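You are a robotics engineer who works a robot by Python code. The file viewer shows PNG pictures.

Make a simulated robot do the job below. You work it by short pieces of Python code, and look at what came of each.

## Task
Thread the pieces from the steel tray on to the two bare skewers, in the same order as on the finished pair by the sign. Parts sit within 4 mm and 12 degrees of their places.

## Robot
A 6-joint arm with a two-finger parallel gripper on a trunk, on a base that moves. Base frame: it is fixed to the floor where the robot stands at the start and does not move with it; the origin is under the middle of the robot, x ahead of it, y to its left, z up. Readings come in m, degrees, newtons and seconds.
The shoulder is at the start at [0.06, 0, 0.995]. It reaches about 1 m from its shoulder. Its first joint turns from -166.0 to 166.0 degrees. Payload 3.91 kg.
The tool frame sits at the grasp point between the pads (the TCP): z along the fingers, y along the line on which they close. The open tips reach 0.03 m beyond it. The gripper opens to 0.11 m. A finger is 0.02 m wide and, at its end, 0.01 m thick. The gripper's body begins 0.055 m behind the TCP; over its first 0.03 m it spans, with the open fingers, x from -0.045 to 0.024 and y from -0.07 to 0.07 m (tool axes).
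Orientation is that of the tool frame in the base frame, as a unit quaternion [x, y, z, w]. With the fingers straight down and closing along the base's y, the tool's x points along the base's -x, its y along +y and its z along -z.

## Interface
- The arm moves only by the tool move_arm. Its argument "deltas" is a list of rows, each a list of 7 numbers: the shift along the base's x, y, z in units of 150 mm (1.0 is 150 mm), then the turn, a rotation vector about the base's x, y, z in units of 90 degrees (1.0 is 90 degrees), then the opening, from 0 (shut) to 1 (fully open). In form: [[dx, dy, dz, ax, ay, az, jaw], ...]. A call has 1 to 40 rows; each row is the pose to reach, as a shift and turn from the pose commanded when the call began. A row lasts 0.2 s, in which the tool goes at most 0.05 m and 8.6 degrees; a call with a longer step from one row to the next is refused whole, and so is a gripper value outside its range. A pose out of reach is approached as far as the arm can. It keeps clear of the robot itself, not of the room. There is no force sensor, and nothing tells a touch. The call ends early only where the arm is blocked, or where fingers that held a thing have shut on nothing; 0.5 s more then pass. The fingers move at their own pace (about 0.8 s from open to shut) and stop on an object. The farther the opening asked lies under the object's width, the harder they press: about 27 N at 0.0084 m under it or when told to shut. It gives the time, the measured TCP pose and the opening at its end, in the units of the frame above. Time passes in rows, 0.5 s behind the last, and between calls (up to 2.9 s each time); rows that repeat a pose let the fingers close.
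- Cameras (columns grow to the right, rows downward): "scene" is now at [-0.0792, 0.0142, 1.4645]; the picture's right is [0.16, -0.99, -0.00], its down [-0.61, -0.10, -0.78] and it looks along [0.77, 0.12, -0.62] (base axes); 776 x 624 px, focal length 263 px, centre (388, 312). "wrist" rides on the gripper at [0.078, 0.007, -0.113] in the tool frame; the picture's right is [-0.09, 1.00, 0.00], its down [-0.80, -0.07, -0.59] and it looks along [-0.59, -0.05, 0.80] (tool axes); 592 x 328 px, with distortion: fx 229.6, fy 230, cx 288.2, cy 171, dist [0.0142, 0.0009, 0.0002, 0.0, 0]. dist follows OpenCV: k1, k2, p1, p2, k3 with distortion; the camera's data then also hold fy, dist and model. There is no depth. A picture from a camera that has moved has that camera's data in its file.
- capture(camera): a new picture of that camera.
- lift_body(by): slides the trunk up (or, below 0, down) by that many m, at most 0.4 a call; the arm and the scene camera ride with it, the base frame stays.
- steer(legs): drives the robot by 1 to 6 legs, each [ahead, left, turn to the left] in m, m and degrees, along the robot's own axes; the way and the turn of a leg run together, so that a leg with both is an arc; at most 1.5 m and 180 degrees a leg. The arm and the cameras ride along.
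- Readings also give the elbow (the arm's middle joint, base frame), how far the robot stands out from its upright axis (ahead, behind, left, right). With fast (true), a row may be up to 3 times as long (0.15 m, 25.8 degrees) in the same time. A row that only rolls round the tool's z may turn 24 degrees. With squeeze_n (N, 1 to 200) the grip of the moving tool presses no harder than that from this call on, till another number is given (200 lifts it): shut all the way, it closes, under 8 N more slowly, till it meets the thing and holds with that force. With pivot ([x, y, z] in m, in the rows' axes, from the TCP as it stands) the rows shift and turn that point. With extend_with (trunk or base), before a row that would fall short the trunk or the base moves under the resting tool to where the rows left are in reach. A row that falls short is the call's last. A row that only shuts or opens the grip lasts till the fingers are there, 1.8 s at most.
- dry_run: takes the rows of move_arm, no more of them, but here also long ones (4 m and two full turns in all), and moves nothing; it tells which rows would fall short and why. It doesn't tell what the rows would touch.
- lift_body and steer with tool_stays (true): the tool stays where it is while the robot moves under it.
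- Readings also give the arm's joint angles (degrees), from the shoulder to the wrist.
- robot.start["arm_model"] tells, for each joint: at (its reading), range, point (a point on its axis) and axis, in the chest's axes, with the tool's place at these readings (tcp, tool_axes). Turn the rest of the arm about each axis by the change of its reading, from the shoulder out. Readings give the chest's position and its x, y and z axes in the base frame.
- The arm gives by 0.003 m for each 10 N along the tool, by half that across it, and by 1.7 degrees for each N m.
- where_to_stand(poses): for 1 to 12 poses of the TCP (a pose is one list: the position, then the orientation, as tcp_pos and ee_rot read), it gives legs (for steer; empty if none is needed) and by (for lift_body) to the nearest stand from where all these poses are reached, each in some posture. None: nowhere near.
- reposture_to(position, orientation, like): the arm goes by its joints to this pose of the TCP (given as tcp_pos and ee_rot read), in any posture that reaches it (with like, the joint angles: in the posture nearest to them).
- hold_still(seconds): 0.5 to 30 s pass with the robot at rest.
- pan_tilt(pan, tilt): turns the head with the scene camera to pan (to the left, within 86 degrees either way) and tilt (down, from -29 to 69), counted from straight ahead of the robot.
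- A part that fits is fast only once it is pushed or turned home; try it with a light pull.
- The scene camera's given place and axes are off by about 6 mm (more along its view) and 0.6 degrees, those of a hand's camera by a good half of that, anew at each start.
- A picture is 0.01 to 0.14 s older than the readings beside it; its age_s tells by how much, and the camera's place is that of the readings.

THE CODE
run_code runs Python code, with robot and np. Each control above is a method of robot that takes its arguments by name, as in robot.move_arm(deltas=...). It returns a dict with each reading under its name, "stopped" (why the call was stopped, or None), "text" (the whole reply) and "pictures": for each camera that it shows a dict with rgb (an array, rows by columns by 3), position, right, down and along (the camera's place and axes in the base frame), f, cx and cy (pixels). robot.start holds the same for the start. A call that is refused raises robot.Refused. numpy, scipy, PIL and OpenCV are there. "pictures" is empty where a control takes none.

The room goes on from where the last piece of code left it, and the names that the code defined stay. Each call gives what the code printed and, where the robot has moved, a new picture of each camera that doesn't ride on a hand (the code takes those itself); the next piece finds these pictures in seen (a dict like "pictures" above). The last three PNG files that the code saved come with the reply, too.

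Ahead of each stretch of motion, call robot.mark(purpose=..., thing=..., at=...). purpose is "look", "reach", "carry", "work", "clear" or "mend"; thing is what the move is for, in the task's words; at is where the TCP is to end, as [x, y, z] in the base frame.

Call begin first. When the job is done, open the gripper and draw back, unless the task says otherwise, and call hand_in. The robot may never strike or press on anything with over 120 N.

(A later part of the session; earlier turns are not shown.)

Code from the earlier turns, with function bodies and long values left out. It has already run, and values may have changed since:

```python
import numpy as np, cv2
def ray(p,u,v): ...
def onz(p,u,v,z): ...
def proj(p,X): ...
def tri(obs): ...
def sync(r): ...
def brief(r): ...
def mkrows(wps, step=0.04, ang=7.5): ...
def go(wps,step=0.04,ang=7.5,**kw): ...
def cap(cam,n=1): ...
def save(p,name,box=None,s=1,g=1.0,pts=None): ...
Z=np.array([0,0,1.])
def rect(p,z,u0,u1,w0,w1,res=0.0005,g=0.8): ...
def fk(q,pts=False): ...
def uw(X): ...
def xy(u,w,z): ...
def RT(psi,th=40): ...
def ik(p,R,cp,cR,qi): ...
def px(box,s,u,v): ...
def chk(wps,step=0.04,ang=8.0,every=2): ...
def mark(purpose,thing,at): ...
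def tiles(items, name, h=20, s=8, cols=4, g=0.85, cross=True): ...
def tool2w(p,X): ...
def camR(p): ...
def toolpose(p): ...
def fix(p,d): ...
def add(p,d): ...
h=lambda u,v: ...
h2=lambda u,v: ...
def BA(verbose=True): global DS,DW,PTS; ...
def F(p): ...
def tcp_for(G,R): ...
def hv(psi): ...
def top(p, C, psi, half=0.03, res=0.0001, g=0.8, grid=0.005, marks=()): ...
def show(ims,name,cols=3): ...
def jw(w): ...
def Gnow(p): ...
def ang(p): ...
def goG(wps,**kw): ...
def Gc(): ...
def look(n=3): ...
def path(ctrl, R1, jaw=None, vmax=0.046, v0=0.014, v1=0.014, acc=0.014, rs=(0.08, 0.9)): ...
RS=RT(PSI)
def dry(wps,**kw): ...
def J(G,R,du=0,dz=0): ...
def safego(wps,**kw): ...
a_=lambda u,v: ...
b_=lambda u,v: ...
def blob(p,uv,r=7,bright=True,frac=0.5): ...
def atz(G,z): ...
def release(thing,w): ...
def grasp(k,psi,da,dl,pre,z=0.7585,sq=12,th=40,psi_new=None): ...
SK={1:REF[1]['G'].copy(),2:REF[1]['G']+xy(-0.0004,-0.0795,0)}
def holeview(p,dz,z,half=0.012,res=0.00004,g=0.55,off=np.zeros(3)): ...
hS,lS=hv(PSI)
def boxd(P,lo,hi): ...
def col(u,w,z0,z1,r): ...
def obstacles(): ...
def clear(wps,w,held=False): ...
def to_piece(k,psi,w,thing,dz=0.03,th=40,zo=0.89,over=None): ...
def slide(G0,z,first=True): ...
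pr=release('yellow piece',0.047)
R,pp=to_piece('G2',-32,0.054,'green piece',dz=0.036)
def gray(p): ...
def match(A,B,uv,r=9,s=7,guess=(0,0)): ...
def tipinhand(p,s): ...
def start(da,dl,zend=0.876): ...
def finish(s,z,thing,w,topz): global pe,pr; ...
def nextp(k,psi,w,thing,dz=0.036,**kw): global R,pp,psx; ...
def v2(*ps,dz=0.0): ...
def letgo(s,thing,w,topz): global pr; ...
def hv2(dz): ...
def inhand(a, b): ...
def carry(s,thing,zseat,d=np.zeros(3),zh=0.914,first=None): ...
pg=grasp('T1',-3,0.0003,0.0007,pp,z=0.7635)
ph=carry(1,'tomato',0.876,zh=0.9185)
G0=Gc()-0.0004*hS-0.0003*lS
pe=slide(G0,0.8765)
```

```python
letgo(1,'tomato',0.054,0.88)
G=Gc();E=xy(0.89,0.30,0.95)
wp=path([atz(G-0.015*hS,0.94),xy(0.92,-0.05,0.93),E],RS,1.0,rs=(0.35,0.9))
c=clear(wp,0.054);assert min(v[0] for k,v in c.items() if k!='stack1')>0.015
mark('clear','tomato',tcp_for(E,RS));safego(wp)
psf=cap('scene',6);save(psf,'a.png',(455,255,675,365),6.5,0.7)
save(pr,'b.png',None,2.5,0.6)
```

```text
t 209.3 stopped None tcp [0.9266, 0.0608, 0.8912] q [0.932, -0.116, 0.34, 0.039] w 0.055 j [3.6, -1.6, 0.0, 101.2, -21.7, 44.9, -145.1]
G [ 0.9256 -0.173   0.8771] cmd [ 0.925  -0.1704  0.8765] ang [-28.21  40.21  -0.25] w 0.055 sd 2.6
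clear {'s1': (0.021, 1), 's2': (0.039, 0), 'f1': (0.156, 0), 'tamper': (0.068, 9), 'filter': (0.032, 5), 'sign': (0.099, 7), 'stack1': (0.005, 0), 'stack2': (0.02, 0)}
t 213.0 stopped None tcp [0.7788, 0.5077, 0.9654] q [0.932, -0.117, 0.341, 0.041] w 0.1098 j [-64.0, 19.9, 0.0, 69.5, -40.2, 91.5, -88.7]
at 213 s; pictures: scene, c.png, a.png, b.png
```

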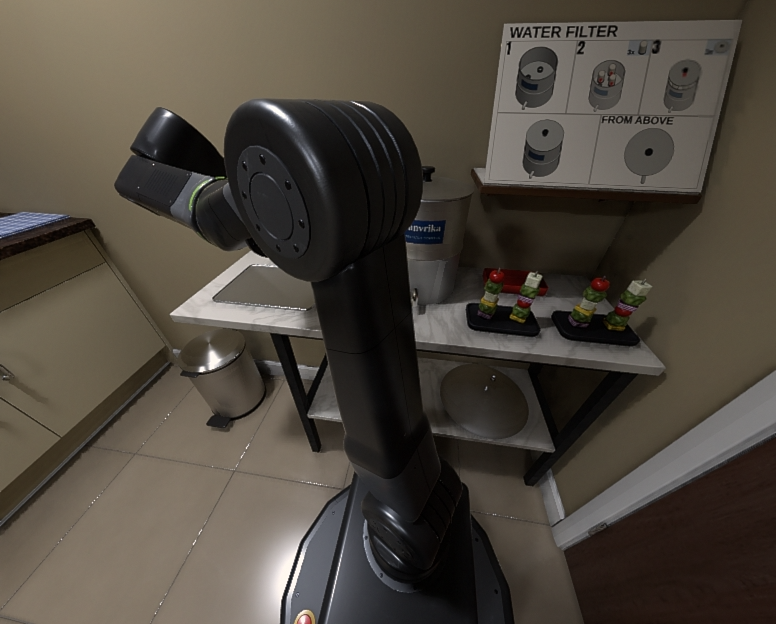

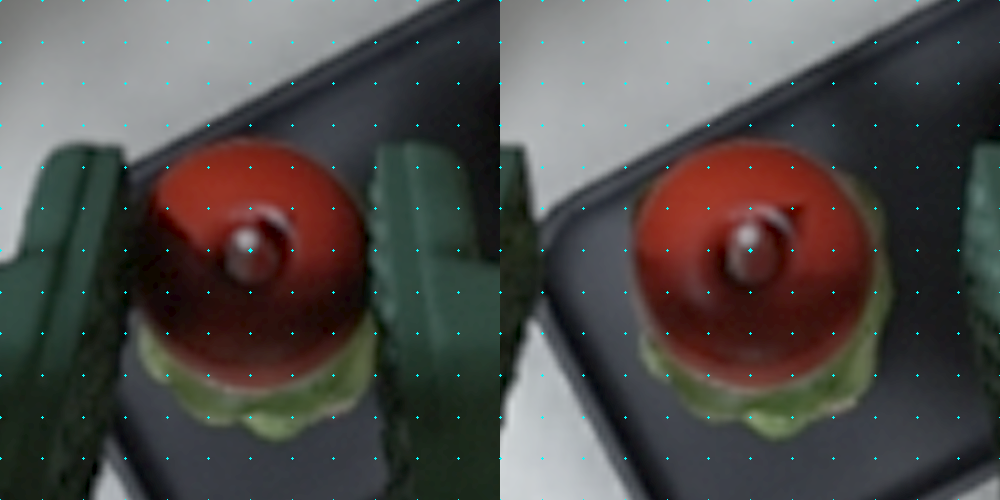

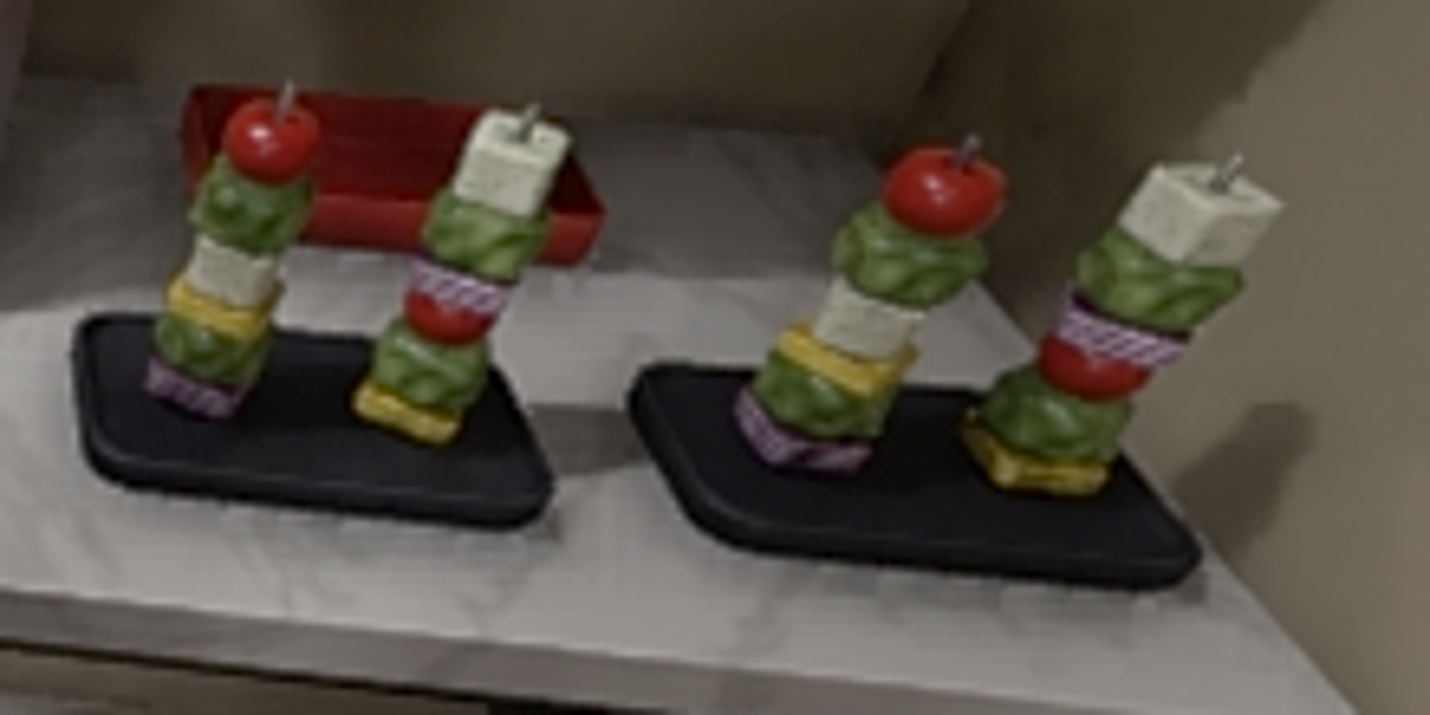

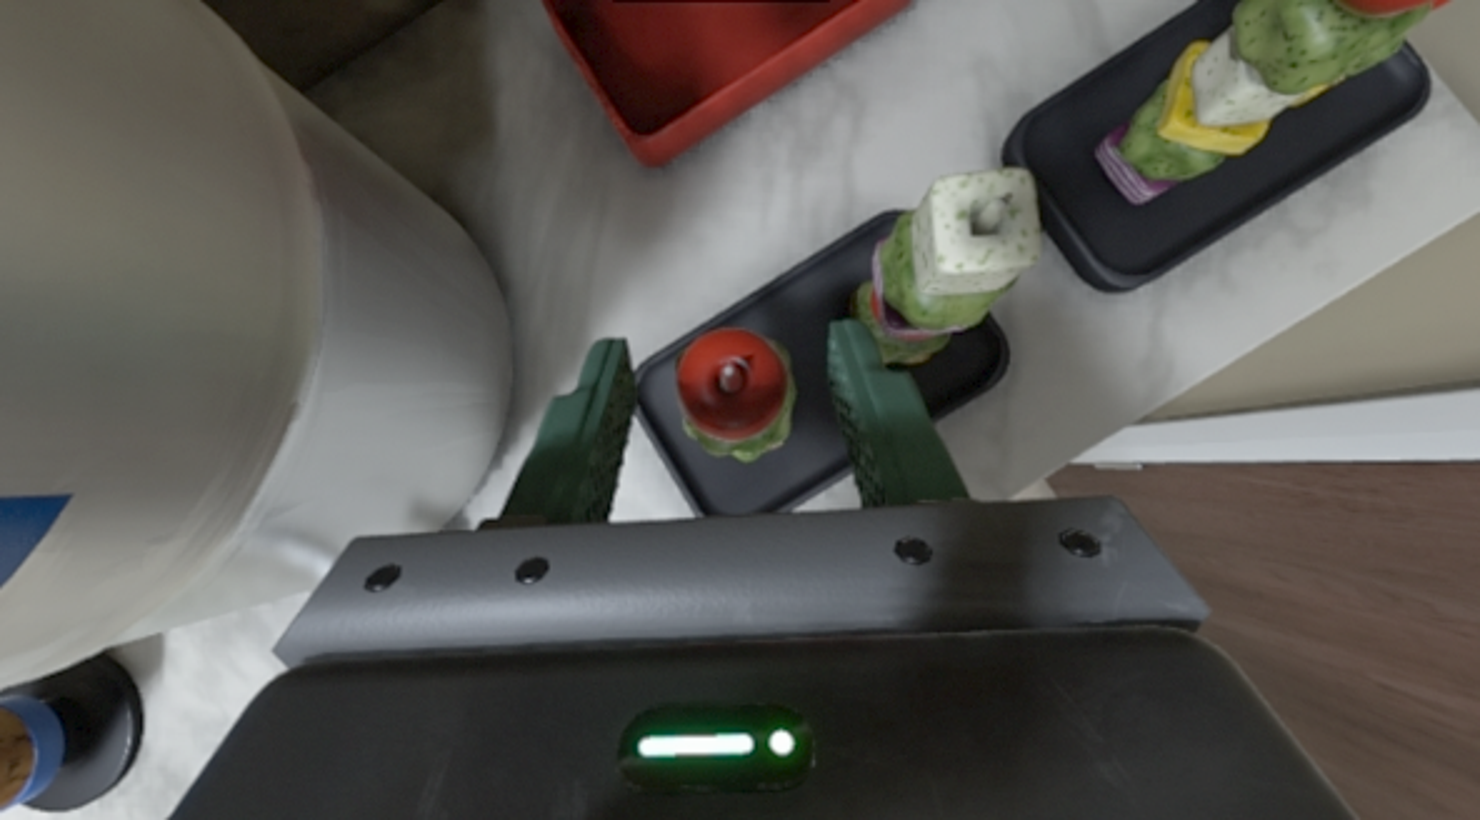

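```python
def side(p,B,res=0.00022):
    q=F(p);d=B-q['position'];d[2]=0;d/=np.linalg.norm(d);r=np.cross(d,Z)
    zs=np.arange(0.90,0.735,-res);xs=np.arange(-0.035,0.035,res)
    X=atz(B,0)+zs[:,None,None]*Z+xs[None,:,None]*r
    m=proj(q,X.reshape(-1,3)).reshape(len(zs),len(xs),2).astype(np.float32)
    a=cv2.remap(p['rgb'],m[...,0],m[...,1],cv2.INTER_CUBIC);a=(255*(a/255.)**0.65).astype(np.uint8).copy()
    for z in np.arange(0.74,0.90,0.01): a[int((0.90-z)/res),::6]=(0,255,255)
    return a
show([side(psf,PTS[k].copy()) for k in ('tip1','ftip1','tip2','ftip2')],'a.png',cols=4)
pf=cap('wrist',3);save(pf,'b.png',None,2,0.8,pts=proj(F(pf),np.array([PTS[k] for k in ('sgB','sgF','sgT')]+[xy(u,0.2825,0.745) for u in (0.92,1.0,1.05)])))
```

```text
at 213 s; pictures: a.png, b.png
```

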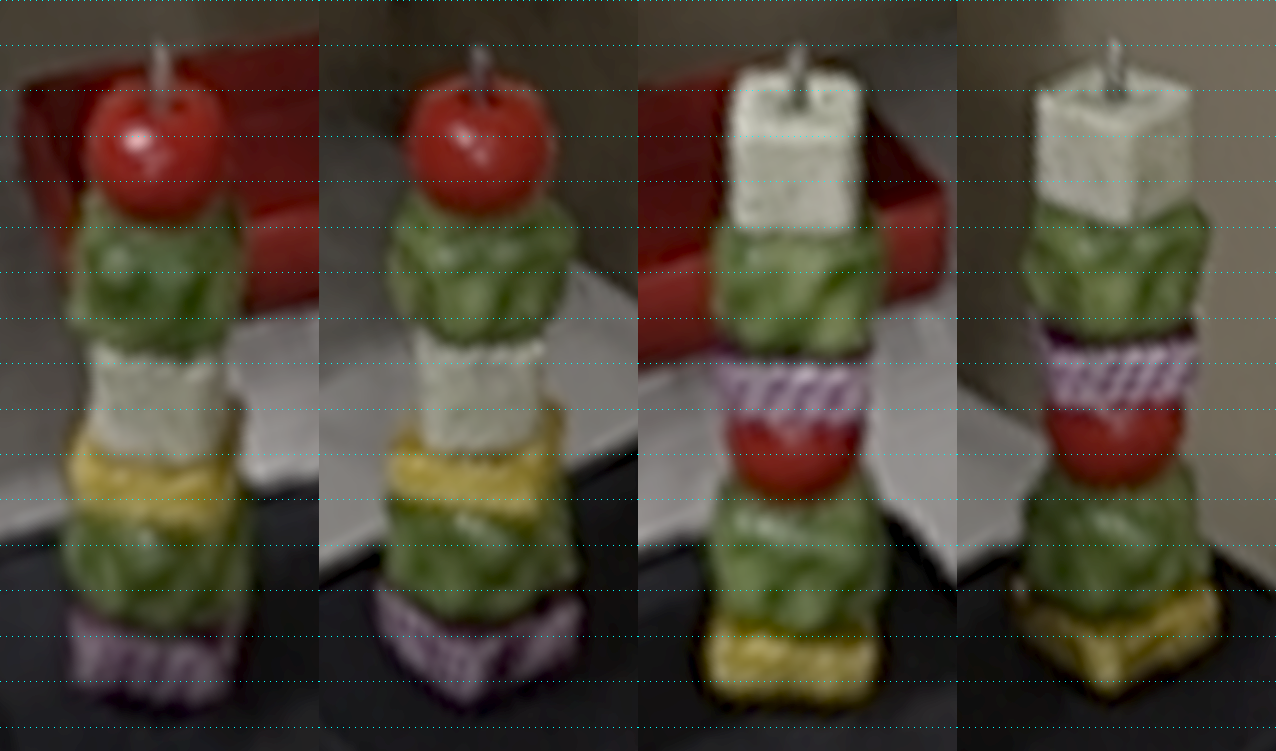

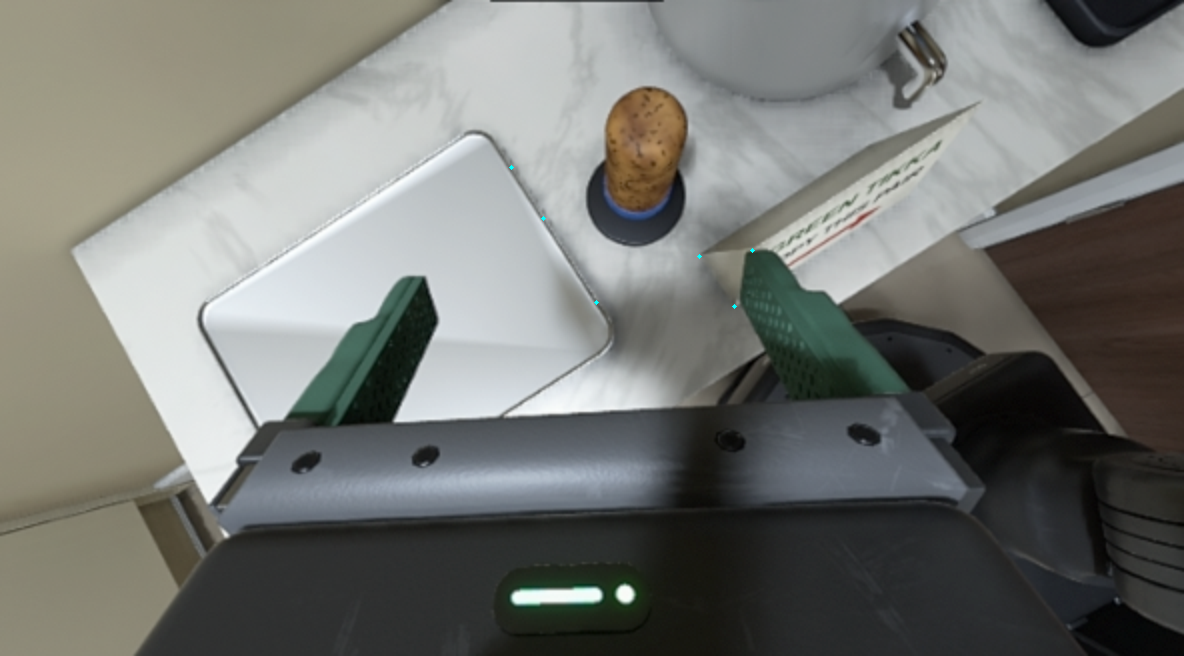

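Request:
hand_in()

```text
Handed in.
```

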